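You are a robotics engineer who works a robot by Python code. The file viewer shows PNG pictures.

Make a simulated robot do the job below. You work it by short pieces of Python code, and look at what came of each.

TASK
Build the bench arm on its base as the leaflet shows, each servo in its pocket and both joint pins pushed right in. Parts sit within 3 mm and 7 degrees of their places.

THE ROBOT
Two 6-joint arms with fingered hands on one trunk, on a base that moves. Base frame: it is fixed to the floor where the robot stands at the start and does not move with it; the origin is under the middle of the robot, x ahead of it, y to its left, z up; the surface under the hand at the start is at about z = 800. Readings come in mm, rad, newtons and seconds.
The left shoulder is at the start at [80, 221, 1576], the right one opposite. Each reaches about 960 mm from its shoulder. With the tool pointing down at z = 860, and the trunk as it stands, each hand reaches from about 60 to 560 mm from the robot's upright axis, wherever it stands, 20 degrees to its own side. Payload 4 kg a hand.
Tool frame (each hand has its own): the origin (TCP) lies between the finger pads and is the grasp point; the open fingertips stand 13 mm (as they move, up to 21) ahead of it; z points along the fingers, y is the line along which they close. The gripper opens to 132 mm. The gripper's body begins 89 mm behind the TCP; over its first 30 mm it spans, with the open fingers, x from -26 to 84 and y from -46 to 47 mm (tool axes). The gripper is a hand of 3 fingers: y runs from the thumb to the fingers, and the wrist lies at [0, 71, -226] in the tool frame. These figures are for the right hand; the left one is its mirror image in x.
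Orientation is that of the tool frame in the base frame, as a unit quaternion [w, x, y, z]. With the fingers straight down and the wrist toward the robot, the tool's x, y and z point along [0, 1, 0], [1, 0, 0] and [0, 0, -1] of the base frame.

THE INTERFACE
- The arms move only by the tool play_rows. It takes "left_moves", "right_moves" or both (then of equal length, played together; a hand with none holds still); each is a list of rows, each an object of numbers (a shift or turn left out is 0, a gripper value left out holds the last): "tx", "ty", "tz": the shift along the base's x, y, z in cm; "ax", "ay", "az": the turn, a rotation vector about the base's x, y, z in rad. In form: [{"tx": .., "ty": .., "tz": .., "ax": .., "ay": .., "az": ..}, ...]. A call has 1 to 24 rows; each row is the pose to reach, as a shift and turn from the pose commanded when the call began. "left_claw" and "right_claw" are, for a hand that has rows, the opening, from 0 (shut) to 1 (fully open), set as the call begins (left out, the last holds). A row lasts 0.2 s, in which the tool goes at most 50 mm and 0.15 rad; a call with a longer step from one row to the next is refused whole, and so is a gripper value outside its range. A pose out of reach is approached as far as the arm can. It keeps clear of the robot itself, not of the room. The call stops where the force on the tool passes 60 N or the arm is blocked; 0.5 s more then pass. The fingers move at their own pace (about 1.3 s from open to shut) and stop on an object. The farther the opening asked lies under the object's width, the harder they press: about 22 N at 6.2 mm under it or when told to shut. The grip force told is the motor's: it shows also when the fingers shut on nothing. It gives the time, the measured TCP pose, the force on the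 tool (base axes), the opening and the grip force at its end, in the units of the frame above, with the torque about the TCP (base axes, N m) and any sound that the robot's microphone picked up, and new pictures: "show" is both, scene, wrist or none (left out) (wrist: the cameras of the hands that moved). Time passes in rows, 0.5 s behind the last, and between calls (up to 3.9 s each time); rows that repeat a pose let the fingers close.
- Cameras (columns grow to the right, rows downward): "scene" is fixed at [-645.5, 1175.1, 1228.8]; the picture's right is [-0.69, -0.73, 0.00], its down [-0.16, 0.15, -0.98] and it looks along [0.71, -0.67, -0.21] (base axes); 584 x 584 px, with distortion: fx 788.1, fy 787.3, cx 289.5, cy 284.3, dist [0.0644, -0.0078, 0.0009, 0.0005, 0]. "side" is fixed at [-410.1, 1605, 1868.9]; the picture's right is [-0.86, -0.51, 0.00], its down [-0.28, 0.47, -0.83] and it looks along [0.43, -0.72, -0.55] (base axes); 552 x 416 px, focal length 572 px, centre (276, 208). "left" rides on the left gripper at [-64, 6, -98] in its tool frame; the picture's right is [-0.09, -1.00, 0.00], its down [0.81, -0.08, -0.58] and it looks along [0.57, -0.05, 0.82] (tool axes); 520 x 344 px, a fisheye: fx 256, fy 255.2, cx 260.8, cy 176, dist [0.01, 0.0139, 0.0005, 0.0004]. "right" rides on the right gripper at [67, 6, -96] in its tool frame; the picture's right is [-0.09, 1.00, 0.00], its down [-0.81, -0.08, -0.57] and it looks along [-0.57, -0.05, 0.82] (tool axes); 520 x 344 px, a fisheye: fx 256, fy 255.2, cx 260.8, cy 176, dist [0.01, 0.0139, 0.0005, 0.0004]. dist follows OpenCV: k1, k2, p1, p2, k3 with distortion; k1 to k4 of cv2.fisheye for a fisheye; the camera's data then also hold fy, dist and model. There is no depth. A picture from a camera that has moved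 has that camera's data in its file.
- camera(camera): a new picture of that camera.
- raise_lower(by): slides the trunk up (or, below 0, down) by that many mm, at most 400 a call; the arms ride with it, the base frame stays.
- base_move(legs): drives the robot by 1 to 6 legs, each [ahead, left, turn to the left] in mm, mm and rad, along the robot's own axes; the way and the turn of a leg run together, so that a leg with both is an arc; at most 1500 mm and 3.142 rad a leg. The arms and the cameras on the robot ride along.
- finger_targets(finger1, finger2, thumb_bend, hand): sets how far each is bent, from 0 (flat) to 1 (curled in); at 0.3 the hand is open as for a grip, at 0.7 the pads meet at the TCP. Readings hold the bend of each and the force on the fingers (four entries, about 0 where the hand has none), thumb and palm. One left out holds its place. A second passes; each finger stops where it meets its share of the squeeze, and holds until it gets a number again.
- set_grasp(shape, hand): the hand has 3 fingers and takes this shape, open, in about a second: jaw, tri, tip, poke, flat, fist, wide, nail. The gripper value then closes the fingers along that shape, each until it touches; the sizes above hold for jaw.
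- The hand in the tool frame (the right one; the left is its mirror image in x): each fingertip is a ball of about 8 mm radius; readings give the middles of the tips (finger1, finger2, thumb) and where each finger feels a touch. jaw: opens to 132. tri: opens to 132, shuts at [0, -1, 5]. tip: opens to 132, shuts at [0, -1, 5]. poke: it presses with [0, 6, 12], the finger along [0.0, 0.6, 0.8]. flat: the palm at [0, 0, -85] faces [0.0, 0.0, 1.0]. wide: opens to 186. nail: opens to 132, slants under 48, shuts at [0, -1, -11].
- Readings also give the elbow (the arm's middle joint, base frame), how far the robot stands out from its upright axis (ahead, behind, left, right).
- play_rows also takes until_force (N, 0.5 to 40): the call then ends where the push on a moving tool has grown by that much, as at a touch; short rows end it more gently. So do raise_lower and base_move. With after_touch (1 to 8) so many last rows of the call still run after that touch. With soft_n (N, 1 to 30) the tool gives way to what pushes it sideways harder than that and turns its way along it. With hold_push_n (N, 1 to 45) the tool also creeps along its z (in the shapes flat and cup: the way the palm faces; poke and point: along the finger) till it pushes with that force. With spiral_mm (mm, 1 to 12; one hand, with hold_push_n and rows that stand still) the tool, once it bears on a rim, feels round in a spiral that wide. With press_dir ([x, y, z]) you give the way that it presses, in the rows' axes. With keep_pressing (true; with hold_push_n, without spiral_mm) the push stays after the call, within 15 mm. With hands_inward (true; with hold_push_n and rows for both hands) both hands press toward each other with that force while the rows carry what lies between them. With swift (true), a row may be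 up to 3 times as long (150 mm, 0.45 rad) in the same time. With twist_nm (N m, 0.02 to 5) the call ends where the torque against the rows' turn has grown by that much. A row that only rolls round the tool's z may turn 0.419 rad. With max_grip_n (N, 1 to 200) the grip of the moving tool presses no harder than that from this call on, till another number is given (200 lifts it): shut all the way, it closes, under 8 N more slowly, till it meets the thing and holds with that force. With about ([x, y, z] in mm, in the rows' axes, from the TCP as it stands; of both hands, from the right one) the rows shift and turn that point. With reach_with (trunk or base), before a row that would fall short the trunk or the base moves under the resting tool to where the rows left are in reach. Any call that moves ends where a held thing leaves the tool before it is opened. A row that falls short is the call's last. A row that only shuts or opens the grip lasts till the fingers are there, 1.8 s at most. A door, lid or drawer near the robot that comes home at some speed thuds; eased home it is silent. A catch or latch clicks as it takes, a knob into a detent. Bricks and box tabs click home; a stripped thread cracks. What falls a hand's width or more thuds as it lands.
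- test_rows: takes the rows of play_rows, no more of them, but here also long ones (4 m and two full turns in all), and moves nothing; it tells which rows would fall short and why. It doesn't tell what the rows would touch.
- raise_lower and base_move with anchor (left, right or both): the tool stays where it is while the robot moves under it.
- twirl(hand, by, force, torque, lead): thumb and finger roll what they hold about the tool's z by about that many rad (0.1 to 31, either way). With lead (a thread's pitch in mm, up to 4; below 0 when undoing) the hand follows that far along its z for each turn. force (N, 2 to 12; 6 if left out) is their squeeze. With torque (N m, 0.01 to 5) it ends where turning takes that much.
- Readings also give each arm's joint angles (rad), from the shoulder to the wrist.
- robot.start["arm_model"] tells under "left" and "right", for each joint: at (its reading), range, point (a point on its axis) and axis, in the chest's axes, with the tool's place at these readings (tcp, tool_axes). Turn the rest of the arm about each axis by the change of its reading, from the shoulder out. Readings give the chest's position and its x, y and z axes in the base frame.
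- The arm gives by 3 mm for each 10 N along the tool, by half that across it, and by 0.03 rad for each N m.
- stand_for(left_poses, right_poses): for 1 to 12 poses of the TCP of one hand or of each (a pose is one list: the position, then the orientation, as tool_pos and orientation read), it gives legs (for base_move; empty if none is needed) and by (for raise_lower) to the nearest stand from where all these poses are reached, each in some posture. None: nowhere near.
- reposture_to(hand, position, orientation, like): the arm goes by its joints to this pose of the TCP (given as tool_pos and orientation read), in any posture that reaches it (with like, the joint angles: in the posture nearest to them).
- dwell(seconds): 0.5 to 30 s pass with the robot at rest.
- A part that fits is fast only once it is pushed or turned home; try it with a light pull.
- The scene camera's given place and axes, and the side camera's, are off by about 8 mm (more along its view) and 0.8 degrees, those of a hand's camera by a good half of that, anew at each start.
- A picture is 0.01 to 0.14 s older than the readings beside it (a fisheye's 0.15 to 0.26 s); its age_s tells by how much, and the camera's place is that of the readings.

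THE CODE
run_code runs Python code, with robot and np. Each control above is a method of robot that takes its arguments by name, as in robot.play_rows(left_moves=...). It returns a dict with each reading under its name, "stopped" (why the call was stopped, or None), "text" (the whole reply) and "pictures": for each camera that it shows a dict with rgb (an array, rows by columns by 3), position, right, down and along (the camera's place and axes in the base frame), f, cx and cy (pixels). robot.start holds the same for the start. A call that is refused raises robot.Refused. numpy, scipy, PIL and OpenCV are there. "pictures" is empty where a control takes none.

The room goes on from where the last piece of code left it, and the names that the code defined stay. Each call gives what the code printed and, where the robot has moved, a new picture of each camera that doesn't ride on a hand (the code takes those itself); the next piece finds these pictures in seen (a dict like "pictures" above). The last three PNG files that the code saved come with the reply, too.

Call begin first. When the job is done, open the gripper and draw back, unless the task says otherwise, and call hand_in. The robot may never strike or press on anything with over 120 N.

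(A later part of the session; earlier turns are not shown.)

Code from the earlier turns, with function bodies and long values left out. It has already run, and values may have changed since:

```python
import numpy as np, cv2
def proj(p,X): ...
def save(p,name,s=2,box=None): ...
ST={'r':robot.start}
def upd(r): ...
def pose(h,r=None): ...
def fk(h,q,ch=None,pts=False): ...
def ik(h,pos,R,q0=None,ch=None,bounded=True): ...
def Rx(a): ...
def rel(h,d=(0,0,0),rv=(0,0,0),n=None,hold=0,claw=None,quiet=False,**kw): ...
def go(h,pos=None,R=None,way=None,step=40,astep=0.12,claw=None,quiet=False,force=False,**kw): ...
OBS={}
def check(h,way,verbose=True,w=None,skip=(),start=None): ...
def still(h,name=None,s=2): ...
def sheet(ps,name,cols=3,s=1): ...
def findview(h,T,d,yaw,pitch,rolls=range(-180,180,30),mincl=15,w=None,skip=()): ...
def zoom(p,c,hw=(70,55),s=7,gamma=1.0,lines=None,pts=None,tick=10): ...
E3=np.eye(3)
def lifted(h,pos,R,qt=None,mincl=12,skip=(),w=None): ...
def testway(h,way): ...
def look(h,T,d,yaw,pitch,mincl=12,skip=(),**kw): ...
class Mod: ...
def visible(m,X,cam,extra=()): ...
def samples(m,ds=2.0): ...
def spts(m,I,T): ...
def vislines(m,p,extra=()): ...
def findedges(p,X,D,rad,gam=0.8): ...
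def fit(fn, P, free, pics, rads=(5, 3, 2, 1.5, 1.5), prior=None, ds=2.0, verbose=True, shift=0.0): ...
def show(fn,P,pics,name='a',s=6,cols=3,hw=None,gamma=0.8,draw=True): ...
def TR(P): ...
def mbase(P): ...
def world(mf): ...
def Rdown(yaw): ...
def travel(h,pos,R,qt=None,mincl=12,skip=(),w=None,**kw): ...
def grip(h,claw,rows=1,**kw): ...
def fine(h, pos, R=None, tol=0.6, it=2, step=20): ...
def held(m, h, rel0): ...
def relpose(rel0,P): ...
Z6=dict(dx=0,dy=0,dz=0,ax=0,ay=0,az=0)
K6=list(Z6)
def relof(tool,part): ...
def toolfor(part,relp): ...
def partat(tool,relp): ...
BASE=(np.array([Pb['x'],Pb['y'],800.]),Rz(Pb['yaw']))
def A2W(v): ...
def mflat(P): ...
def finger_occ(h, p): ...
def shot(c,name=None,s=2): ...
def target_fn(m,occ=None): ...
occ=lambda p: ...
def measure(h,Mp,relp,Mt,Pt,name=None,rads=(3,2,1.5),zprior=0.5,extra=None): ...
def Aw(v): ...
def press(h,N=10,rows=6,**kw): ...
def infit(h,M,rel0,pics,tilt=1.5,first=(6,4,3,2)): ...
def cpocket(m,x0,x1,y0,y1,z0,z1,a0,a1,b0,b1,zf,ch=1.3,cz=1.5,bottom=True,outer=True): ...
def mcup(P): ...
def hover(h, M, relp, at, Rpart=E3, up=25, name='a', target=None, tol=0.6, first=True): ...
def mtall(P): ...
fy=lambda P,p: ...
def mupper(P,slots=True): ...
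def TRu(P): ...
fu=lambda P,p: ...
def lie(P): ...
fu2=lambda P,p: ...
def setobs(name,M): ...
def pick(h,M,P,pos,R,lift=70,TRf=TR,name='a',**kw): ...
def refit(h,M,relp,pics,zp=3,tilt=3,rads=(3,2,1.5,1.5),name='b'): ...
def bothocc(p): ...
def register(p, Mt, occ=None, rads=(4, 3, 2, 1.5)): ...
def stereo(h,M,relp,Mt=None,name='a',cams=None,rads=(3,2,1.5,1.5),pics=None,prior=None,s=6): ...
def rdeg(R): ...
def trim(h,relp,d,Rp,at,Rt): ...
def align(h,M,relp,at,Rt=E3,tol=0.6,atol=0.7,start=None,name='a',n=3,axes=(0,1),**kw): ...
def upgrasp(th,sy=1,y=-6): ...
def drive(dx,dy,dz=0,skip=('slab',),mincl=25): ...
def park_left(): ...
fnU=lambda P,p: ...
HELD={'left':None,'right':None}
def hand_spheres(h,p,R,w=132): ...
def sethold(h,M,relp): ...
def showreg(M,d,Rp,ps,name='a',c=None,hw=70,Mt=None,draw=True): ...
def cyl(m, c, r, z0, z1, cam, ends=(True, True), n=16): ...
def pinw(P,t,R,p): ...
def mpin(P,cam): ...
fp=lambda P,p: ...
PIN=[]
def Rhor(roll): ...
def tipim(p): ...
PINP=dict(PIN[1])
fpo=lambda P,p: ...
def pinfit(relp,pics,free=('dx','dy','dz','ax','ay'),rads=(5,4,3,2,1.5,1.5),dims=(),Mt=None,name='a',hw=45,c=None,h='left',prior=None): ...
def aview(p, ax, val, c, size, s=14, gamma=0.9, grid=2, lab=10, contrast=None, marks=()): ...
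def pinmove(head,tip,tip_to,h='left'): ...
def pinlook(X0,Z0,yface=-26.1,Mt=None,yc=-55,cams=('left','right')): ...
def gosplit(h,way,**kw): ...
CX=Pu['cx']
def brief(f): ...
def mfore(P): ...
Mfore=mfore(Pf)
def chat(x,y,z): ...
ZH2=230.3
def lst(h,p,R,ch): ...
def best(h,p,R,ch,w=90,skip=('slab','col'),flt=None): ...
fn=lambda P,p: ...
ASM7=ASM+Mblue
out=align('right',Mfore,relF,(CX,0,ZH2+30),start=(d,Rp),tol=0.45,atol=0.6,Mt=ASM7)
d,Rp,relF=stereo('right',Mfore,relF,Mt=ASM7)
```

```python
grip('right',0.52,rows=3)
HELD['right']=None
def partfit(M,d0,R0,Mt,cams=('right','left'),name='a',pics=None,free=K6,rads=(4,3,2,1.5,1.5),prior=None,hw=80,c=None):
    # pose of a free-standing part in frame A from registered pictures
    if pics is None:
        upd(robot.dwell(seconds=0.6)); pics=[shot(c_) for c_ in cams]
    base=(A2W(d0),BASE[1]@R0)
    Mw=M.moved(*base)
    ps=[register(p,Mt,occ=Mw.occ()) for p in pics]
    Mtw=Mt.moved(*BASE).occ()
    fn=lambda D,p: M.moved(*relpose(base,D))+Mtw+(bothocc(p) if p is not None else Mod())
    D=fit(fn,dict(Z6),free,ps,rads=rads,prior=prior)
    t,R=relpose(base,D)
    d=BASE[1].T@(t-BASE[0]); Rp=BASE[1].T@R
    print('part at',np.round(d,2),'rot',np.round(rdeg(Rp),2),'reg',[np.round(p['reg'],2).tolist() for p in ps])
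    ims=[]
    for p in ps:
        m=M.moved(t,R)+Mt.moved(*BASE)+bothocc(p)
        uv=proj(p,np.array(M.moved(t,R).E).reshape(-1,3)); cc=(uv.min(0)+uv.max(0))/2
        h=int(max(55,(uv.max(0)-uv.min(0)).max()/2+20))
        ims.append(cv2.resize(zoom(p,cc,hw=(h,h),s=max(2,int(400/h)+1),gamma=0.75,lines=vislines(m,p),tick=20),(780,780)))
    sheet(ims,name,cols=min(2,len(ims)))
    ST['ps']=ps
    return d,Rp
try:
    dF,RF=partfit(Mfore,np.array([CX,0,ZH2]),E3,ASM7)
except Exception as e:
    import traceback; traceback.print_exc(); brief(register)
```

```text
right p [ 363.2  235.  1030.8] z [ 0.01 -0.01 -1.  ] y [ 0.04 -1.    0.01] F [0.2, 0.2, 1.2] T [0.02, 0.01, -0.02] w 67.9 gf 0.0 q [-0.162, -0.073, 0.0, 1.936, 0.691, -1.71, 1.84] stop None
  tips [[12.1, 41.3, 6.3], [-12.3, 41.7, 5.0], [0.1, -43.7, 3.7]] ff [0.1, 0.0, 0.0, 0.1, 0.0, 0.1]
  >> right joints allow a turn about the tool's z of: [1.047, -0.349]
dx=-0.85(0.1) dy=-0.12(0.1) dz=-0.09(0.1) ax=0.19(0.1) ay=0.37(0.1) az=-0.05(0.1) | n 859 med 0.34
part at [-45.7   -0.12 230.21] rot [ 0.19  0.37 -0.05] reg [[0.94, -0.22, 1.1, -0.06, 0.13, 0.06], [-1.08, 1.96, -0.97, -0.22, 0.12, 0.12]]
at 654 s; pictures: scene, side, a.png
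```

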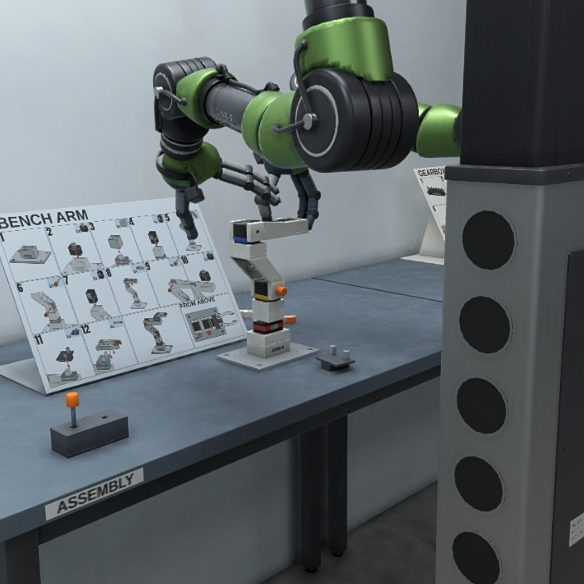

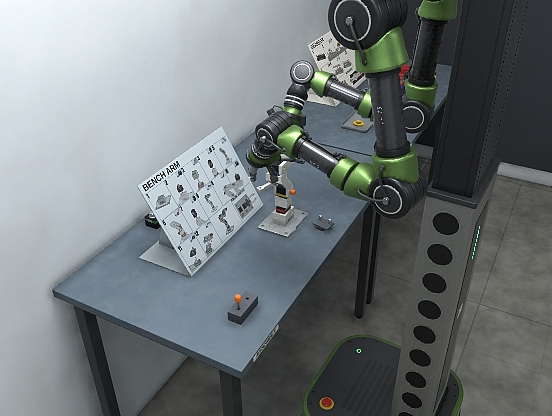

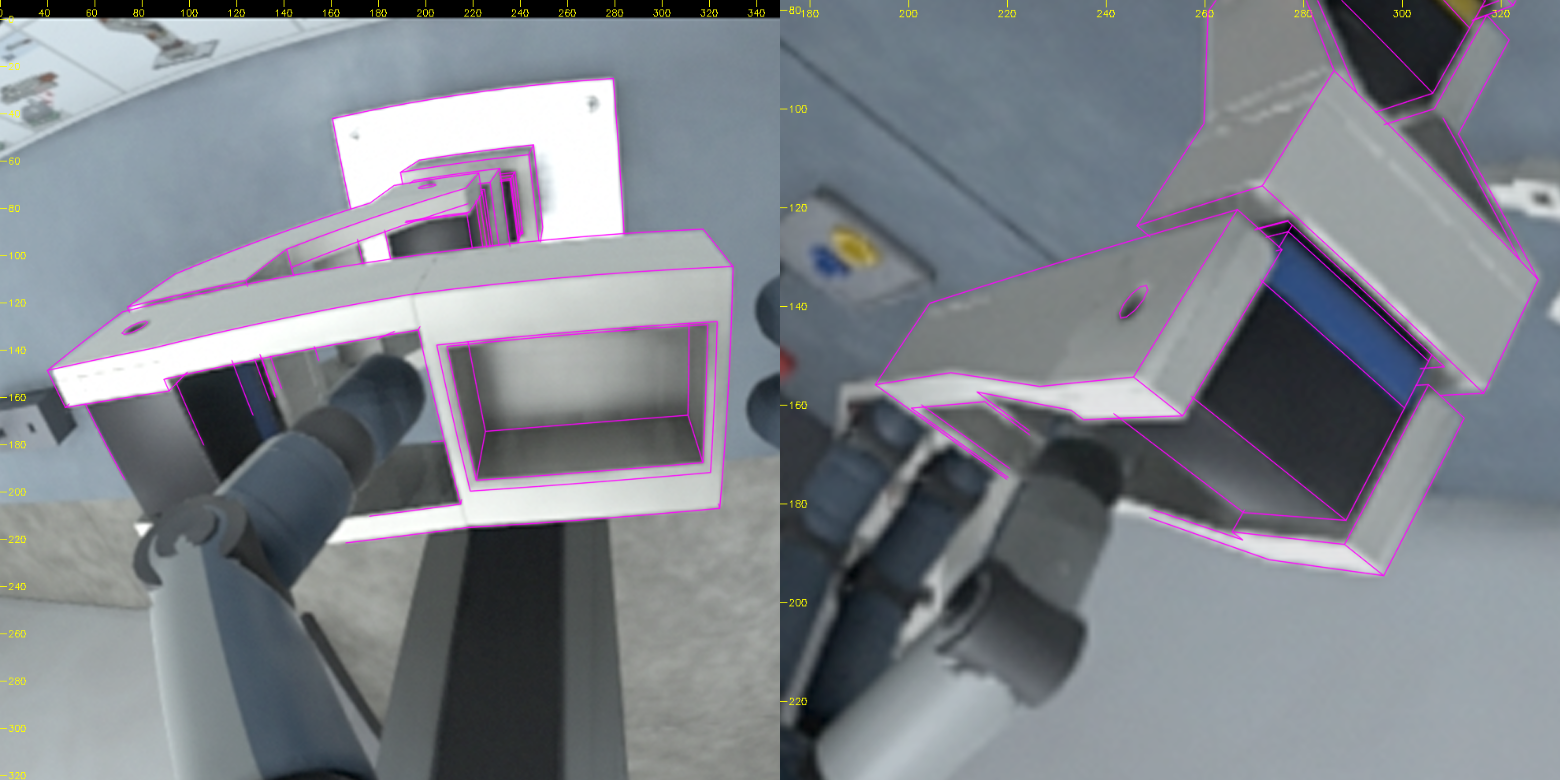

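```python
p,R=pose('right')
go('right',p+[0,0,45],R,step=12)
Mf=Mfore.moved(np.array([-45.5,0,230.2]),E3)
ASM8=ASM7+Mf
OBS['foreA']=(A2W((-45.5+53,0,230.2)),BASE[1],np.array([69.5,26.5,15.5]))
p,R=pose('right')
print(check('right',[(p+[20,-110,10],R)]))
go('right',p+[20,-110,10],R)
print(PIN, PINP)
pp=np.array([240.0,722.6,872]); Rp_=Rdown(-135)
for st in [(-60,329,1571),(-130,430,1571),(-130,430,1476),(-130,380,1586)]:
    print(st,'pick',best('left',pp,Rp_,chat(*st),w=36,skip=('slab','col','pin0','holder')))
    for y in (-120,-35):
        print('   ins',y,best('left',A2W((-45.3,y,230.2)),Rhor(90),chat(*st),w=20,skip=('slab',)))
```

```text
right p [ 361.6  234.9 1075.7] z [ 0.01 -0.01 -1.  ] y [ 0.04 -1.    0.01] F [-0.4, -0.1, -0.1] T [0.0, -0.01, 0.0] w 67.9 gf 0.1 q [-0.162, -0.044, 0.0, 2.04, 0.709, -1.812, 1.929] stop None
  >> right joints allow a turn about the tool's z of: [1.047, -0.175]
check right err 1.4 margin 0.0 q [ 0.14  0.02  0.    2.    0.77 -2.01  1.73] {'blueA': 59, 'foreA': 19}
(1.4096242468478506, 4.440892098500626e-16, array([ 0.14,  0.02,  0.  ,  2.  ,  0.77, -2.01,  1.73]))
right p [ 381.5  125.6 1083.6] z [ 0.02 -0.01 -1.  ] y [ 0.04 -1.    0.01] F [0.1, 1.0, 0.9] T [0.0, -0.03, 0.01] w 68.0 gf 0.1 q [0.143, 0.01, 0.0, 2.007, 0.768, -2.011, 1.721] stop None
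  >> right joints allow a turn about the tool's z of: [1.396, 0.0]
[{'x': 239.9712919560667, 'y': 722.6294530617432, 'z': 860.1712418232331, 'yaw': 0, 'rx': -0.35641216478701565, 'ry': 0.2538876376885518, 'R': 7.683003308300709, 'H': 14.402138084116052, 'c': 2, 'c2': 0.9474762688153096, 'r': 2.9073243460890734, 'L': 24}, {'x': 241.9938458973137, 'y': 678.0258009381957, 'z': 860.2650194308367, 'yaw': 0, 'rx': -0.43702274197677926, 'ry': 0.523548994179867, 'R': 7.728131436705681, 'H': 14.397683555261446, 'c': 2, 'c2': 0.8440257632741632, 'r': 2.9356455099968493, 'L': 24}] {'x': 241.9938458973137, 'y': 678.0258009381957, 'z': 860.2650194308367, 'yaw': 0, 'rx': -0.43702274197677926, 'ry': 0.523548994179867, 'R': 7.8, 'H': 15.5, 'c': 2, 'c2': 1.2, 'r': 2.95, 'L': 54.43793728197484}
(-60, 329, 1571) pick [([0.62, -0.4, 0.0, 1.74, -0.17, -0.66, -2.88], 0.12, {'table': 58})]
   ins -120 [([-1.61, -0.44, 0.0, 1.55, -1.87, -1.03, -2.59], 0.25, {'col': 62}), ([-1.61, -0.44, 0.0, 1.55, 1.27, 1.03, 0.55], 0.25, {'col': 62}), ([1.53, -1.03, 0.0, 1.55, 1.03, -1.86, -1.12], 0.12, {'col': 36})]
   ins -35 [([-1.11, -0.41, 0.0, 1.53, -2.29, -0.63, -2.31], 0.57, {'box': 0, 'strut': 18, 'blueA': -1, 'foreA': -5}), ([-1.11, -0.41, 0.0, 1.53, 0.85, 0.63, 0.83], 0.74, {'box': 0, 'strut': 18, 'blueA': -1, 'foreA': -5})]
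(-130, 430, 1571) pick [([0.1, -0.32, 0.0, 1.69, -0.56, -0.88, -2.2], 0.81, {'table': 58}), ([0.1, -0.32, 0.0, 1.69, 2.58, 0.88, 0.95], 0.28, {'table': 58})]
   ins -120 [([-1.34, -0.18, 0.0, 1.36, -2.01, -0.77, -2.56], 0.44, {'col': 60}), ([-1.34, -0.18, 0.0, 1.36, 1.13, 0.77, 0.58], 0.53, {'col': 60}), ([1.81, -1.11, 0.0, 1.36, 0.7, -1.76, -1.41], 0.04, {'col': 43})]
   ins -35 [([-1.05, -0.11, 0.0, 1.29, -2.3, -0.55, -2.33], 0.56, {'box': 0, 'strut': 18, 'blueA': -1, 'foreA': -5}), ([-1.05, -0.11, 0.0, 1.29, 0.84, 0.55, 0.81], 0.82, {'box': 0, 'strut': 18, 'blueA': -1, 'foreA': -5})]
(-130, 430, 1476) pick [([0.1, -0.37, 0.0, 2.0, -0.47, -1.11, -2.36], 0.56, {'table': 58}), ([0.1, -0.37, 0.0, 2.0, 2.67, 1.11, 0.79], 0.19, {'table': 58})]
   ins -120 [([-1.33, -0.27, 0.0, 1.74, -1.7, -0.69, -2.97], 0.03, {'col': 59}), ([-1.33, -0.27, 0.0, 1.74, 1.44, 0.69, 0.17], 0.53, {'col': 59})]
   ins -35 [([-1.05, -0.2, 0.0, 1.67, -1.8, -0.41, -2.89], 0.11, {'box': 0, 'strut': 18, 'blueA': -1, 'foreA': -5}), ([-1.05, -0.2, 0.0, 1.67, 1.34, 0.41, 0.25], 0.82, {'box': 0, 'strut': 18, 'blueA': -1, 'foreA': -5})]
(-130, 380, 1586) pick [([0.29, -0.28, 0.0, 1.61, -0.46, -0.75, -2.4], 0.6, {'table': 58}), ([0.29, -0.28, 0.0, 1.61, 2.68, 0.75, 0.74], 0.18, {'table': 58})]
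   ins -120 [([-1.28, -0.28, 0.0, 1.39, -2.12, -0.76, -2.44], 0.56, {'col': 58}), ([-1.28, -0.28, 0.0, 1.39, 1.03, 0.76, 0.7], 0.58, {'col': 58}), ([1.86, -1.04, 0.0, 1.39, 0.66, -1.85, -1.36], 0.01, {'col': 39})]
   ins -35 [([-0.96, -0.2, 0.0, 1.32, -2.51, -0.53, -2.13], 0.35, {'box': 0, 'strut': 18, 'blueA': -1, 'foreA': -5}), ([-0.96, -0.2, 0.0, 1.32, 0.63, 0.53, 1.02], 0.91, {'box': 0, 'strut': 18, 'blueA': -1, 'foreA': -5})]
at 657 s; pictures: scene, side
```

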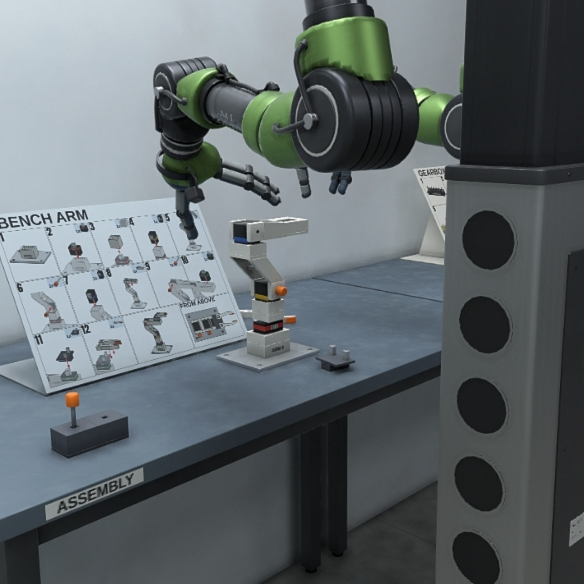

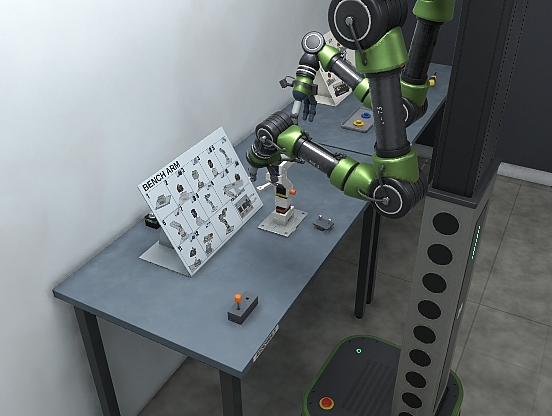

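```python
p,R=pose('left')
way=[(p+[-20,90,30],R)]
print(check('left',way)); go('left',way=way)
qt=np.array([0.45,0.15,0,1.85,0.7,-1.75,1.6]); pr_=fk('right',qt); print(pr_[0])
travel('right',pr_[0],pr_[1],qt=qt,mincl=30)
drive(-70,101,0)
```

```text
check left err 0.0 margin 0.27 q [ 0.29 -0.41  0.    2.3   0.39 -1.39 -2.43] {'col': 26}
(9.568051785864944e-11, 0.26732567840692845, array([ 0.29, -0.41,  0.  ,  2.3 ,  0.39, -1.39, -2.43]))
left p [ 297.7  483.3 1097. ] z [ 0.08 -0.71 -0.69] y [-0.75 -0.5   0.43] F [0.3, -0.2, -0.1] T [-0.02, -0.01, 0.02] w 131.3 gf 0.0 q [0.278, -0.421, 0.0, 2.307, 0.386, -1.382, -2.419] stop None
  >> left joints allow a turn about the tool's z of: [0.349, -0.873]
[ 473.05  -37.75 1095.88]
right p [ 475.1  -38.7 1097.9] z [ 0.24 -0.12 -0.96] y [-0.35 -0.94  0.03] F [0.0, 0.1, -1.7] T [-0.02, -0.04, -0.02] w 68.0 gf 0.1 q [0.459, 0.154, 0.0, 1.857, 0.705, -1.766, 1.599] stop None
  >> right joints allow a turn about the tool's z of: [1.396, -0.349]
{}
[-131.5, 430.3, 0.007] [-129.9, 426.6, 1572.2] None [-825.0, 15.0]
left p [ 230.2  583.7 1097.8] z [ 0.08 -0.71 -0.69] y [-0.75 -0.5   0.43] F [0.0, -0.6, 0.2] T [0.0, -0.02, -0.01] w 131.3 gf 0.1 q [0.279, -0.421, 0.0, 2.309, 0.386, -1.384, -2.421] stop None
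right p [ 406.    59.  1097.1] z [ 0.24 -0.12 -0.96] y [-0.35 -0.94  0.03] F [0.8, -0.6, -0.4] T [0.03, -0.02, 0.0] w 68.0 gf 0.0 q [0.459, 0.154, 0.0, 1.857, 0.703, -1.766, 1.599] stop None
at 663 s; pictures: scene, side
```

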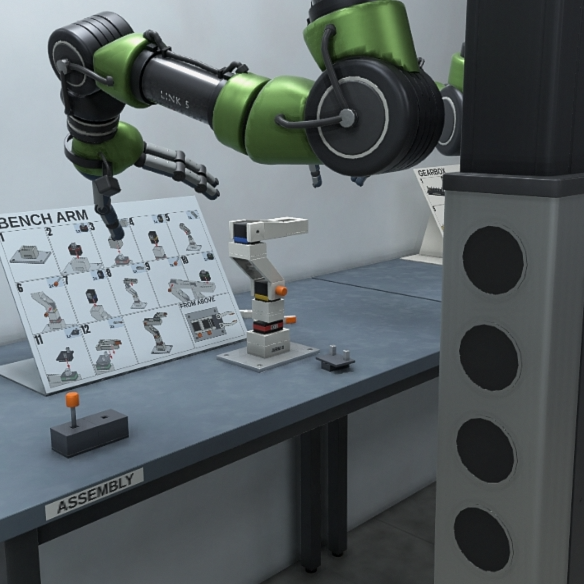

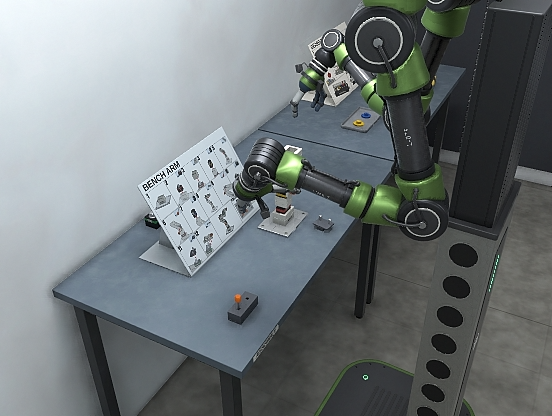

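```python
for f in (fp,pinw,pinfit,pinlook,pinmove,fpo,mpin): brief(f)
grip('left',0.27)
Rpk=Rdown(-135); pk=np.array([240.0,722.6,872])-2.3*Rpk[:,1]
qt=ik('left',pk+[0,0,45],Rpk,np.array([0.1,-0.32,0,1.8,-0.56,-0.95,-2.2]))[0]; print(qt)
travel('left',pk+[0,0,45],Rpk,qt=qt,mincl=18)
pl=still('left')
P0=dict(PINP); P0.update({k:PIN[0][k] for k in('x','y','z','rx','ry')}); P0['L']=24
Q=fit(fp,P0,('x','y'),[pl],rads=(5,3,2,1.5))
show(fp,Q,[pl],'a',cols=1)
```

```text
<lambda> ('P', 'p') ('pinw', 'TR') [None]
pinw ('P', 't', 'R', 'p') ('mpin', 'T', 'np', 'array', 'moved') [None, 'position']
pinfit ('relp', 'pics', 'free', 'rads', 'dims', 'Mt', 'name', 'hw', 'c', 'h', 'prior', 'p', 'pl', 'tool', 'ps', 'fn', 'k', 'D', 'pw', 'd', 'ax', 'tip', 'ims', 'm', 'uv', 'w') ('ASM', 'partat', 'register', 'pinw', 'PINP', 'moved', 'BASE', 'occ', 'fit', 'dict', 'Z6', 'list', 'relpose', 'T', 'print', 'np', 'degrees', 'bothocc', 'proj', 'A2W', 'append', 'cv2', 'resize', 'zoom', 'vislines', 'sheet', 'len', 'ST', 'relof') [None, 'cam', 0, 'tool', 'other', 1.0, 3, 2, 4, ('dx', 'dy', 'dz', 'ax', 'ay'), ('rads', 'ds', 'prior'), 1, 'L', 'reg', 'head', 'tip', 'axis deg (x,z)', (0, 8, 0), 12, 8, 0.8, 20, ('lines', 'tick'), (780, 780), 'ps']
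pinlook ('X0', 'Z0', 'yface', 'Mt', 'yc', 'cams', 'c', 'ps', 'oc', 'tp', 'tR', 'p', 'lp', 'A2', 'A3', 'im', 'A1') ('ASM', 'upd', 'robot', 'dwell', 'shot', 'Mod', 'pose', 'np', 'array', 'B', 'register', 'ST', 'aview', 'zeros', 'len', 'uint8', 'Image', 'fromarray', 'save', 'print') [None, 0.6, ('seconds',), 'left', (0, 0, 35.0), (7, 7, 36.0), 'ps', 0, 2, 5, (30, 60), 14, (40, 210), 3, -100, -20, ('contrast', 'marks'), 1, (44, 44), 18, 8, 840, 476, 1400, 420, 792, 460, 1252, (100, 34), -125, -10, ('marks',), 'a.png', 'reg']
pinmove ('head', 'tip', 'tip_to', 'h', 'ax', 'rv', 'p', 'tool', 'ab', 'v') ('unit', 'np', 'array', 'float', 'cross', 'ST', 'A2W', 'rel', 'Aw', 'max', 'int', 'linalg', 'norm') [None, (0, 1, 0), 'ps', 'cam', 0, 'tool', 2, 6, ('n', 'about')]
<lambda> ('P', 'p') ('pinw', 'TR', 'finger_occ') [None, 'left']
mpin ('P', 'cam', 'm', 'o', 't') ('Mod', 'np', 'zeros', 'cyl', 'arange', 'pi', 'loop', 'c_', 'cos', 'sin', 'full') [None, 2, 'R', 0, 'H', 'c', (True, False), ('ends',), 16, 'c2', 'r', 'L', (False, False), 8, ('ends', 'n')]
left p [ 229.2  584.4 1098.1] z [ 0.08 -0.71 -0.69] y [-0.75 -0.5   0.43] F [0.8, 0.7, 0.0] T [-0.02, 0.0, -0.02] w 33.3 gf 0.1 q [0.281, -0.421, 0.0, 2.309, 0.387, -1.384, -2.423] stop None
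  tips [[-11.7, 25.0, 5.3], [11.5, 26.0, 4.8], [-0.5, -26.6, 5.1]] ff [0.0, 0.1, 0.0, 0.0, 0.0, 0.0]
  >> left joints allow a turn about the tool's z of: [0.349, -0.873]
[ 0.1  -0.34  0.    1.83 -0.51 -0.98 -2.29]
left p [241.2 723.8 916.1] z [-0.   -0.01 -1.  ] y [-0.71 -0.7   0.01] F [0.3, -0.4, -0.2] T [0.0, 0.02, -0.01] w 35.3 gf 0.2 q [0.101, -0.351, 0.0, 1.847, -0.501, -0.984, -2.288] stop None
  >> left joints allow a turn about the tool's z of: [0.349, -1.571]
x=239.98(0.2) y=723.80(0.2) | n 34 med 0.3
at 669 s; pictures: scene, side, a.png
```

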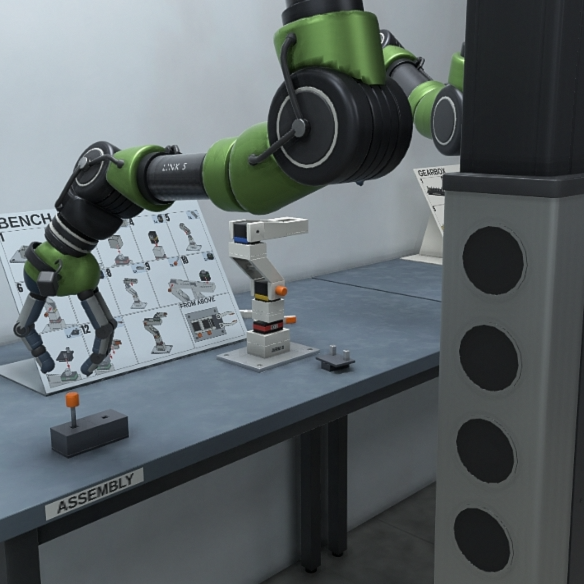

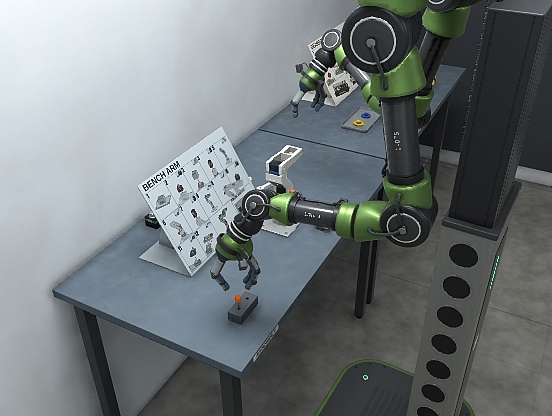

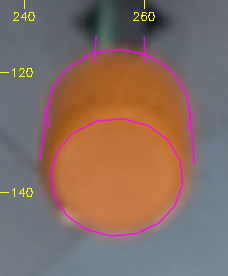

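```python
pk=np.array([Q['x'],Q['y'],872.3])-2.3*Rpk[:,1]
go('left',pk+[0,0,18],Rpk,step=15,force=True,quiet=True)
fine('left',pk,Rpk,it=2,step=8)
pl=still('left')
Q2=fit(fpo,Q,('x','y'),[pl],rads=(5,3,2,1.5))
tp,tR=pl['tool']; off=tR.T@(np.array([Q2['x'],Q2['y'],867.3])-tp); print('pin head centre in tool',off)
show(fpo,Q2,[pl],'a',cols=1,hw=(60,45))
```

```text
fine left [241.9  724.66 872.96] err [-0.3   0.76 -0.66] [-0.23 -0.02  0.12] F [-0.8, 0.2, 0.7]
x=240.74(0.2) y=723.50(0.2) | n 40 med 0.15
pin head centre in tool [0.09 1.73 5.66]
at 674 s; pictures: scene, side, a.png
```

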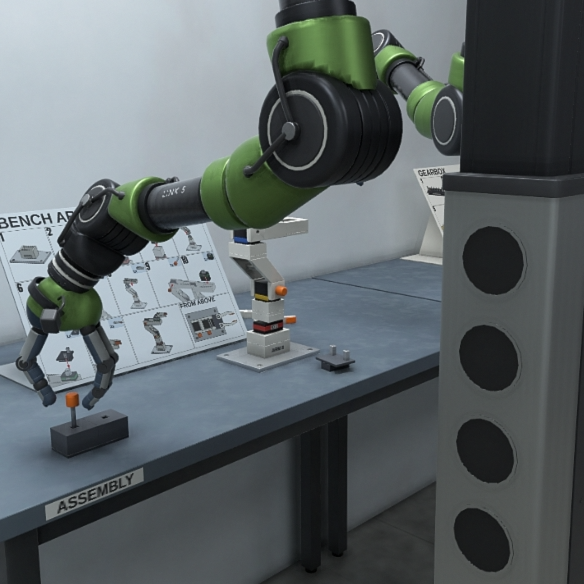

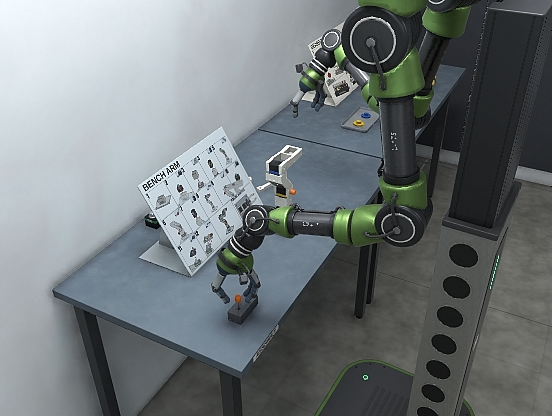

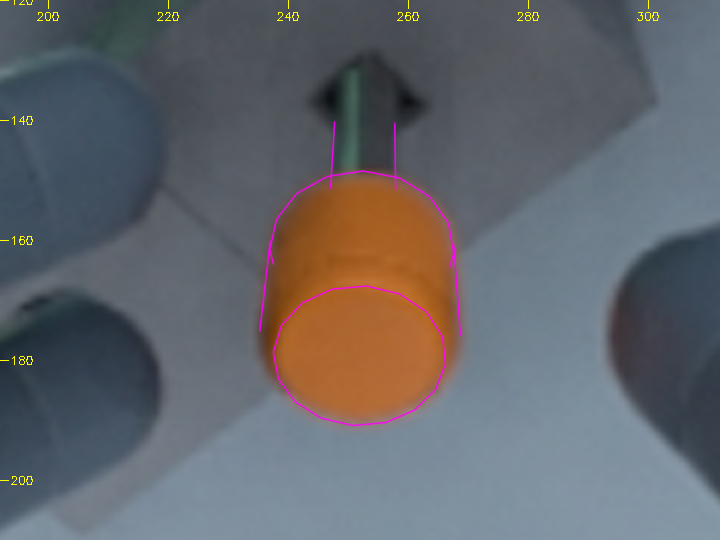

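```python
grip('left',0.0,rows=4)
rel('left',(0,0,36),n=9,until_force=12)
rel('left',(0,0,45),n=4)
pl=still('left','a')
```

```text
left p [241.8 724.5 872.3] z [ 0. -0. -1.] y [-0.71 -0.7  -0.  ] F [-1.0, -0.1, 0.6] T [-0.03, 0.05, 0.06] w 7.3 gf 21.7 q [0.103, -0.321, 0.0, 1.689, -0.553, -0.867, -2.206] stop None
  tips [[-11.9, 11.7, 5.6], [12.6, 4.1, 3.1], [-0.3, -10.6, 2.1]] ff [16.6, 12.7, 0.0, 0.0, 18.2, 0.0]
  >> left joints allow a turn about the tool's z of: [0.349, -1.92]
left p [242.5 724.1 909.5] z [ 0.01 -0.   -1.  ] y [-0.71 -0.7  -0.  ] F [1.2, 0.1, 0.0] T [-0.02, -0.01, 0.01] w 7.1 gf 21.7 q [0.101, -0.347, 0.0, 1.819, -0.515, -0.955, -2.269] stop None
  >> left joints allow a turn about the tool's z of: [0.349, -1.571]
left p [241.6 725.  954.2] z [ 0.01 -0.   -1.  ] y [-0.71 -0.7  -0.  ] F [0.4, 0.2, 0.2] T [0.01, -0.01, 0.02] w 7.2 gf 22.0 q [0.101, -0.367, 0.0, 1.963, -0.476, -1.066, -2.34] stop None
  >> left joints allow a turn about the tool's z of: [0.349, -1.396]
at 680 s; pictures: scene, side, a.png
```

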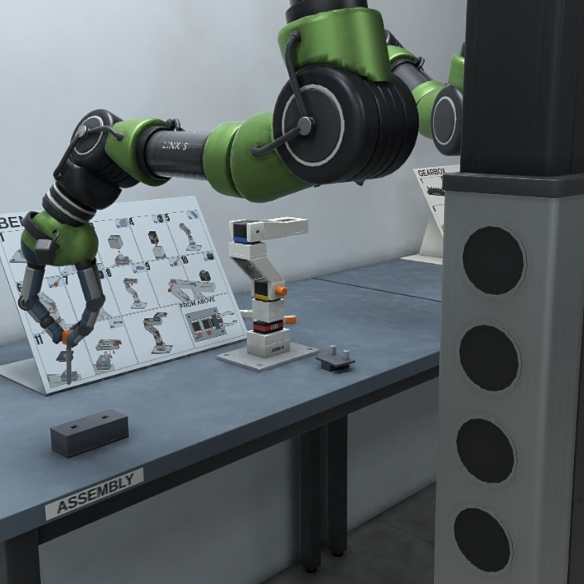

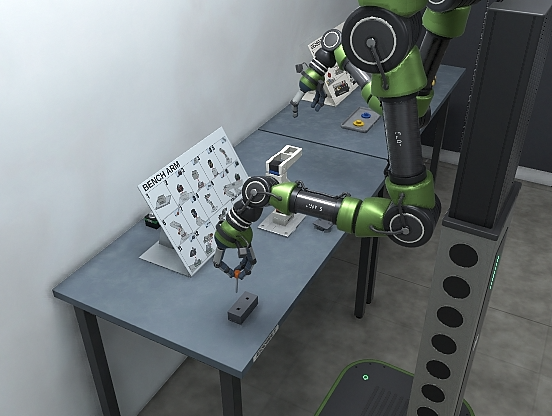

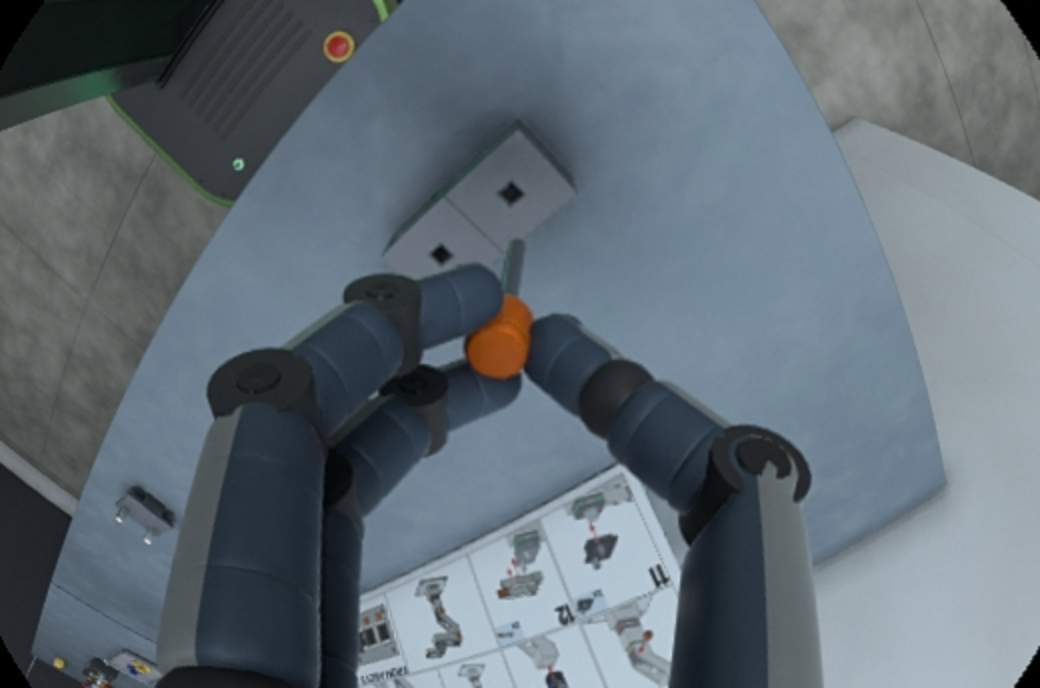

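```python
del OBS['pin0']
tp,tR=pl['tool']
rel0=(np.array([-0.9,2.5,12.0]),np.diag([1,-1,-1.])@Rx(0))
fn=lambda D,p: pinw(PINP,*relpose(partat(p['tool'],rel0),D),p)+finger_occ('left',p)
for a0 in (0,-8,8):
    D=dict(Z6); D['ax']=a0
    try:
        D=fit(fn,D,('dx','dy','dz','ax','ay'),[pl],rads=(6,4,3,2,1.5),ds=1.0,prior={'dz':(0,2)} if False else None)
        t,R=relpose(partat(pl['tool'],rel0),D); rp=relof(pl['tool'],(t,R)); print(a0,'head',rp[0],'axis',-rp[1][:,2])
    except Exception as e: print(e)
c=proj(pl,np.array([tp+tR@np.array([0,0,25.])]))[0]
save(zoom(pl,c,hw=(50,50),s=9,gamma=0.7,lines=vislines(fn(D,pl),pl)),'a',s=1)
save(zoom(pl,c,hw=(50,50),s=9,gamma=0.7),'b',s=1)
```

```text
dx=-2.98(1.2) dy=-1.37(0.2) dz=4.12(1.6) ax=-1.68(0.4) ay=-5.23(2.0) | n 32 med 0.16
0 head [-3.88  3.87  7.88] axis [0.09 0.03 1.  ]
dx=0.55(4.3) dy=-0.10(0.6) dz=-0.56(8.4) ax=-6.87(1.3) ay=-3.51(4.4) | n 13 med 0.05
-8 head [-0.35  2.6  12.56] axis [0.06 0.12 0.99]
dx=-1.82(1.5) dy=-0.19(0.2) dz=3.74(2.5) ax=3.55(0.3) ay=-8.18(1.8) | n 55 med 0.11
8 head [-2.72  2.69  8.26] axis [ 0.14 -0.06  0.99]
at 680 s; pictures: a.png, b.png
```

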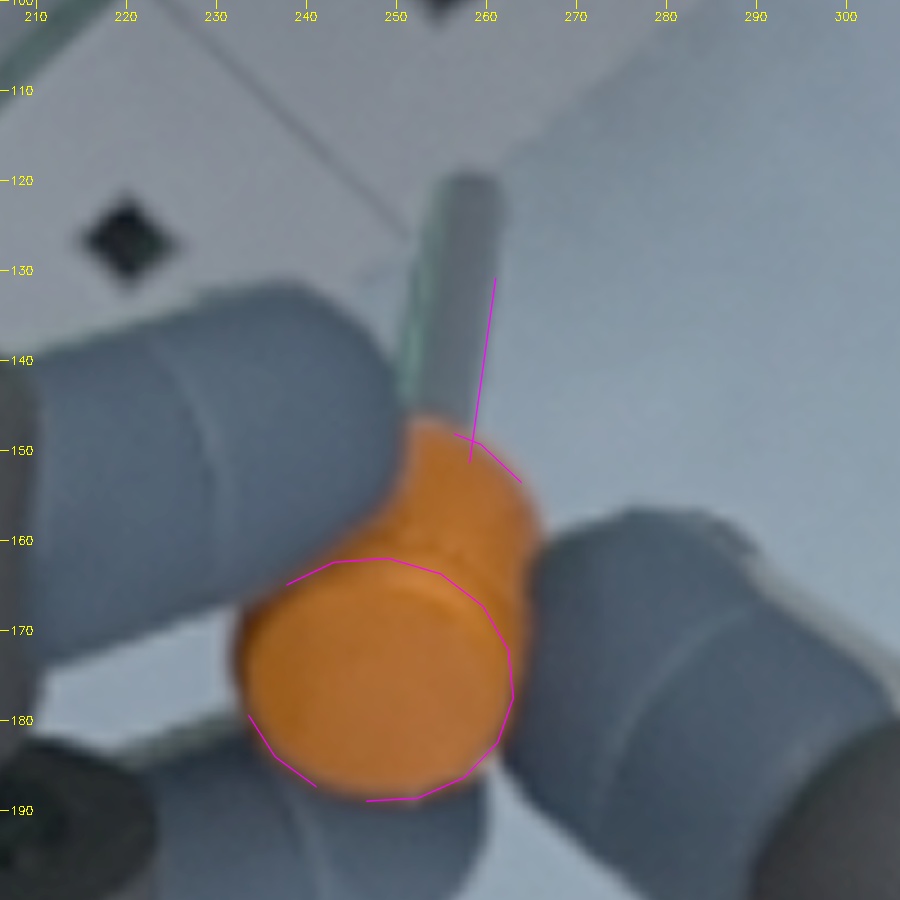

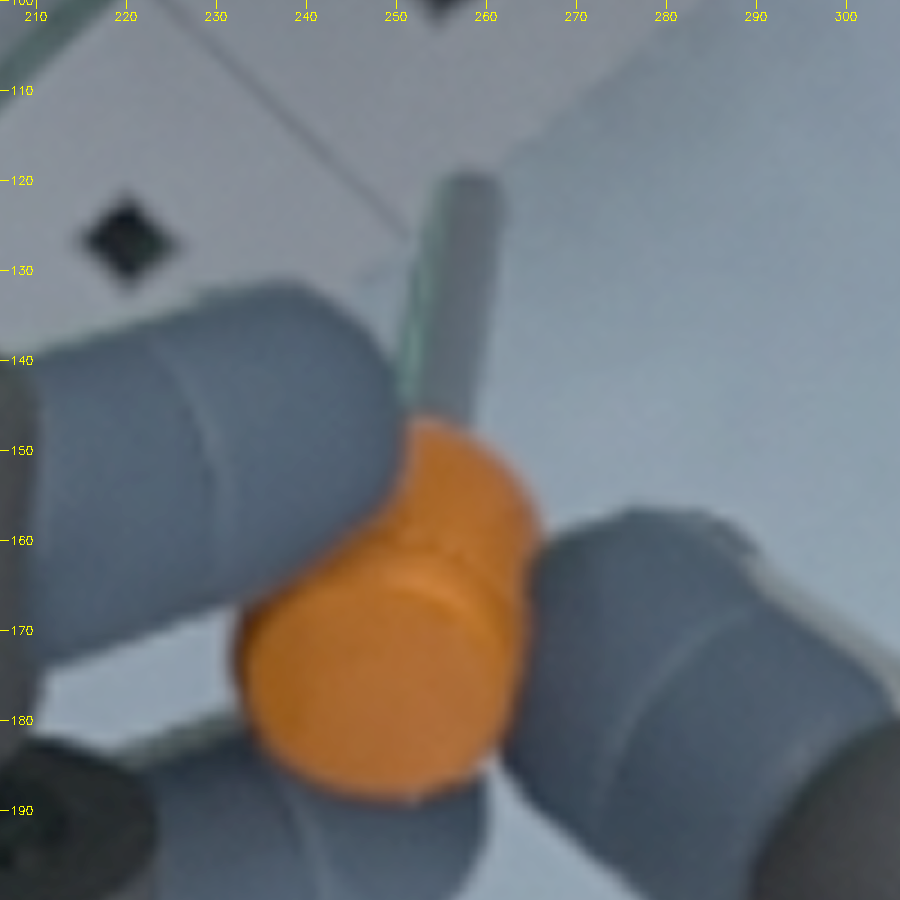

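```python
Mpinbox=Mod(); Mpinbox.box(-4,4,-4,4,-56,0)
sethold('left',Mpinbox,rel0)
XH,ZH=-45.4,230.2
via=A2W((XH-120,-175,ZH+15)); pre=A2W((XH,-120,ZH)); Rin=Rhor(90)
q1=ik('left',via,Rin,np.array([-1.0,-0.4,0,1.6,-2.0,-0.7,-2.5])); print(q1)
way=lifted('left',via,Rin,qt=q1[0],mincl=25)
print({k:round(v) for k,v in ST['cl'].items() if v<90})
if way:
    way2=way+[(pre,Rin)]
    print(check('left',way2)); print(testway('left',way2))
```

```text
(array([-1.54, -0.5 ,  0.  ,  1.63, -1.91, -0.96, -2.59]), 1.440989906177627e-12, 0.3316716308435159)
{'table': 85, 'holder': 55, 'slab': 33, 'col': 54}
check left err 0.0 margin 0.33 q [-1.33 -0.18  0.    1.36 -2.02 -0.76 -2.55] {'holder': 55, 'slab': 33, 'col': 54, 'box': 30, 'strut': 37, 'blueA': 26, 'foreA': 22}
(1.948348629236707e-07, 0.33167163084487483, array([-1.33, -0.18,  0.  ,  1.36, -2.02, -0.76, -2.55]))
(True, 'every row is in reach\nleft fingertips at the last pose, as now bent (base frame): [[243.0, 336.0, 1041.0], [242.0, 330.0, 1017.0], [241.0, 315.0, 1029.0]]')
at 680 s; pictures: scene, side
```

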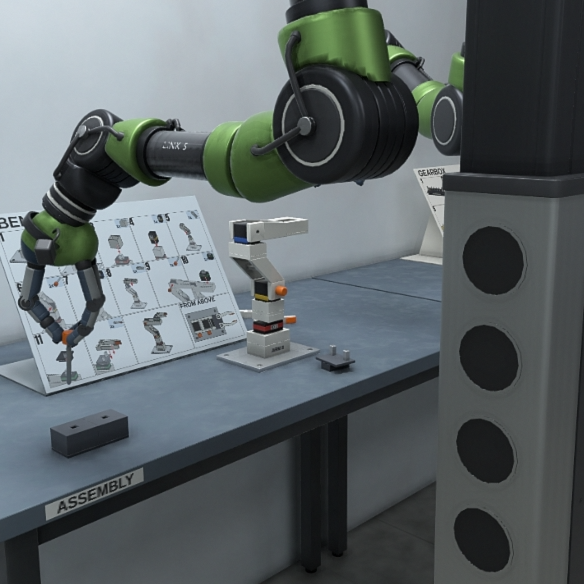

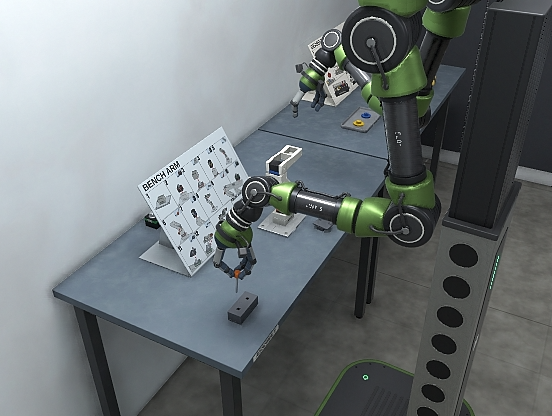

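```python
go('left',way=way,force=True)
go('left',pre,Rin,step=25)
grip('right',0.0)
T=A2W((XH,-55,ZH))
for yaw,pitch,d in [(92,0,210),(92,10,210),(92,20,210),(80,10,210),(70,10,210),(92,10,260),(80,10,260),(92,30,220)]:
    b=findview('right',T,d,yaw,pitch,mincl=25)
    print(yaw,pitch,d,None if b is None else (round(b[0],2),np.round(b[1][0]),np.round(b[2],2)))
```

```text
left p [ 178.7  442.7 1042.9] z [ 1.    0.05 -0.  ] y [-0.05  1.   -0.  ] F [-0.2, -0.8, 0.2] T [0.02, -0.02, -0.03] w 7.2 gf 22.0 q [-1.557, -0.496, 0.0, 1.627, -1.895, -0.979, -2.595] stop None
  >> left joints allow a turn about the tool's z of: [0.175, -1.571]
left p [ 239.2  322.5 1031.6] z [1.   0.04 0.  ] y [-0.04  1.    0.  ] F [0.3, -0.5, 0.5] T [0.01, 0.0, -0.01] w 6.3 gf 22.4 q [-1.342, -0.175, 0.0, 1.354, -2.009, -0.778, -2.566] stop None
  >> left joints allow a turn about the tool's z of: [0.175, -1.745]
right p [ 404.9   61.5 1098.2] z [ 0.24 -0.12 -0.96] y [-0.35 -0.94  0.03] F [0.0, 0.1, -0.2] T [0.01, -0.03, -0.03] w 0.1 gf 22.3 q [0.456, 0.152, 0.0, 1.859, 0.703, -1.765, 1.602] stop None
  tips [[11.3, 3.0, 3.9], [-12.0, 4.5, 3.0], [0.1, 0.6, 0.8]] ff [0.1, 0.0, 0.0, 0.0, 0.0, 0.1]
  >> right joints allow a turn about the tool's z of: [1.396, -0.349]
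92 0 210 None
92 10 210 None
92 20 210 None
80 10 210 None
70 10 210 (np.float64(8.02), array([ 263.,  247., 1044.]), array([ 0.4 , -0.06,  0.  ,  1.75, -2.59,  1.72,  0.74]))
92 10 260 (np.float64(8.78), array([ 298.,  189., 1053.]), array([ 0.4 ,  0.23,  0.  ,  1.42, -2.63,  1.88,  0.39]))
80 10 260 (np.float64(2.48), array([ 286.,  189., 1047.]), array([ 0.81, -0.31,  0.  ,  1.63,  1.82, -1.53,  1.54]))
92 30 220 (np.float64(8.91), array([ 303.,  236., 1072.]), array([ 0.25, -0.19,  0.  ,  2.1 , -2.55,  1.32, -0.19]))
at 692 s; pictures: scene, side
```

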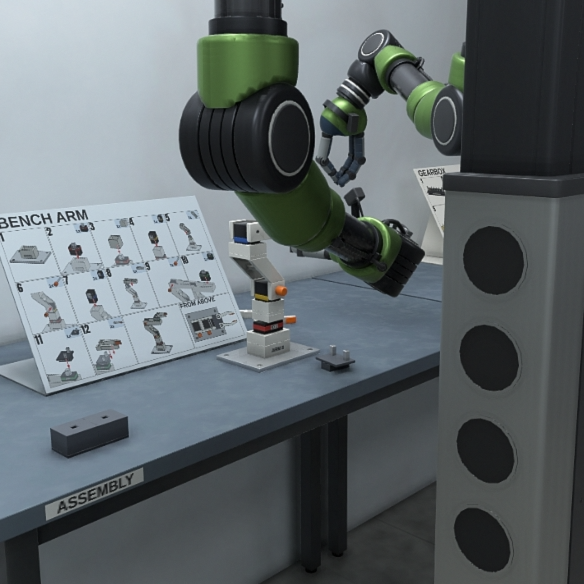

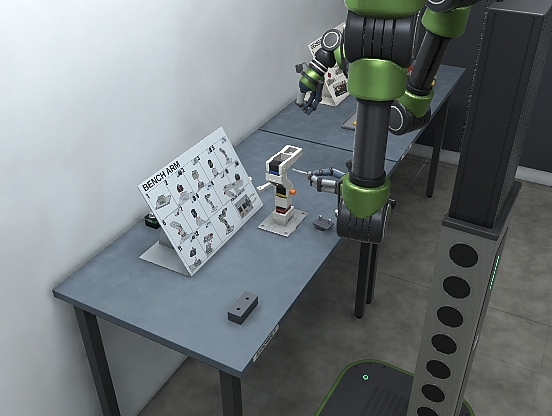

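```python
for yaw,pitch,d in [(80,8,230),(75,8,220),(80,0,230),(75,0,210),(80,0,260),(75,-10,230)]:
    b=findview('right',T,d,yaw,pitch,mincl=25)
    print(yaw,pitch,d,None if b is None else (round(b[0],2),np.round(b[1][0]),np.round(b[2],2)))
```

```text
80 8 230 (np.float64(2.66), array([ 281.,  219., 1036.]), array([ 0.54, -0.28,  0.  ,  1.92,  1.  , -1.22,  2.84]))
75 8 220 (np.float64(3.31), array([ 287.,  228., 1041.]), array([ 0.68, -0.26,  0.  ,  1.32,  2.1 , -1.79,  0.89]))
80 0 230 (np.float64(2.77), array([ 281.,  219., 1021.]), array([ 0.61, -0.25,  0.  ,  1.77,  1.16, -1.24,  2.75]))
75 0 210 (np.float64(3.65), array([ 289.,  238., 1027.]), array([ 0.6 , -0.19,  0.  ,  1.11,  2.24, -1.85,  0.82]))
80 0 260 (np.float64(2.74), array([ 276.,  190., 1021.]), array([ 0.7 , -0.21,  0.  ,  1.74,  1.16, -1.33,  2.72]))
75 -10 230 (np.float64(3.12), array([ 272.,  225., 1002.]), array([ 0.68, -0.27,  0.  ,  1.63,  1.35, -1.22,  2.66]))
at 692 s; pictures: none, as the robot has not moved
```

```python
pr=look('right',T,230,80,0,mincl=25)
pinlook(XH,ZH,Mt=ASM8)
sheet(ST['ps'],'b',cols=2,s=1.5)
```

```text
path not clear {'foreA': 25}
[array([-0.78,  0.51,  0.24]), array([-0.72, -0.29,  1.59])]
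at 692 s; pictures: scene, side, a.png, b.png
```

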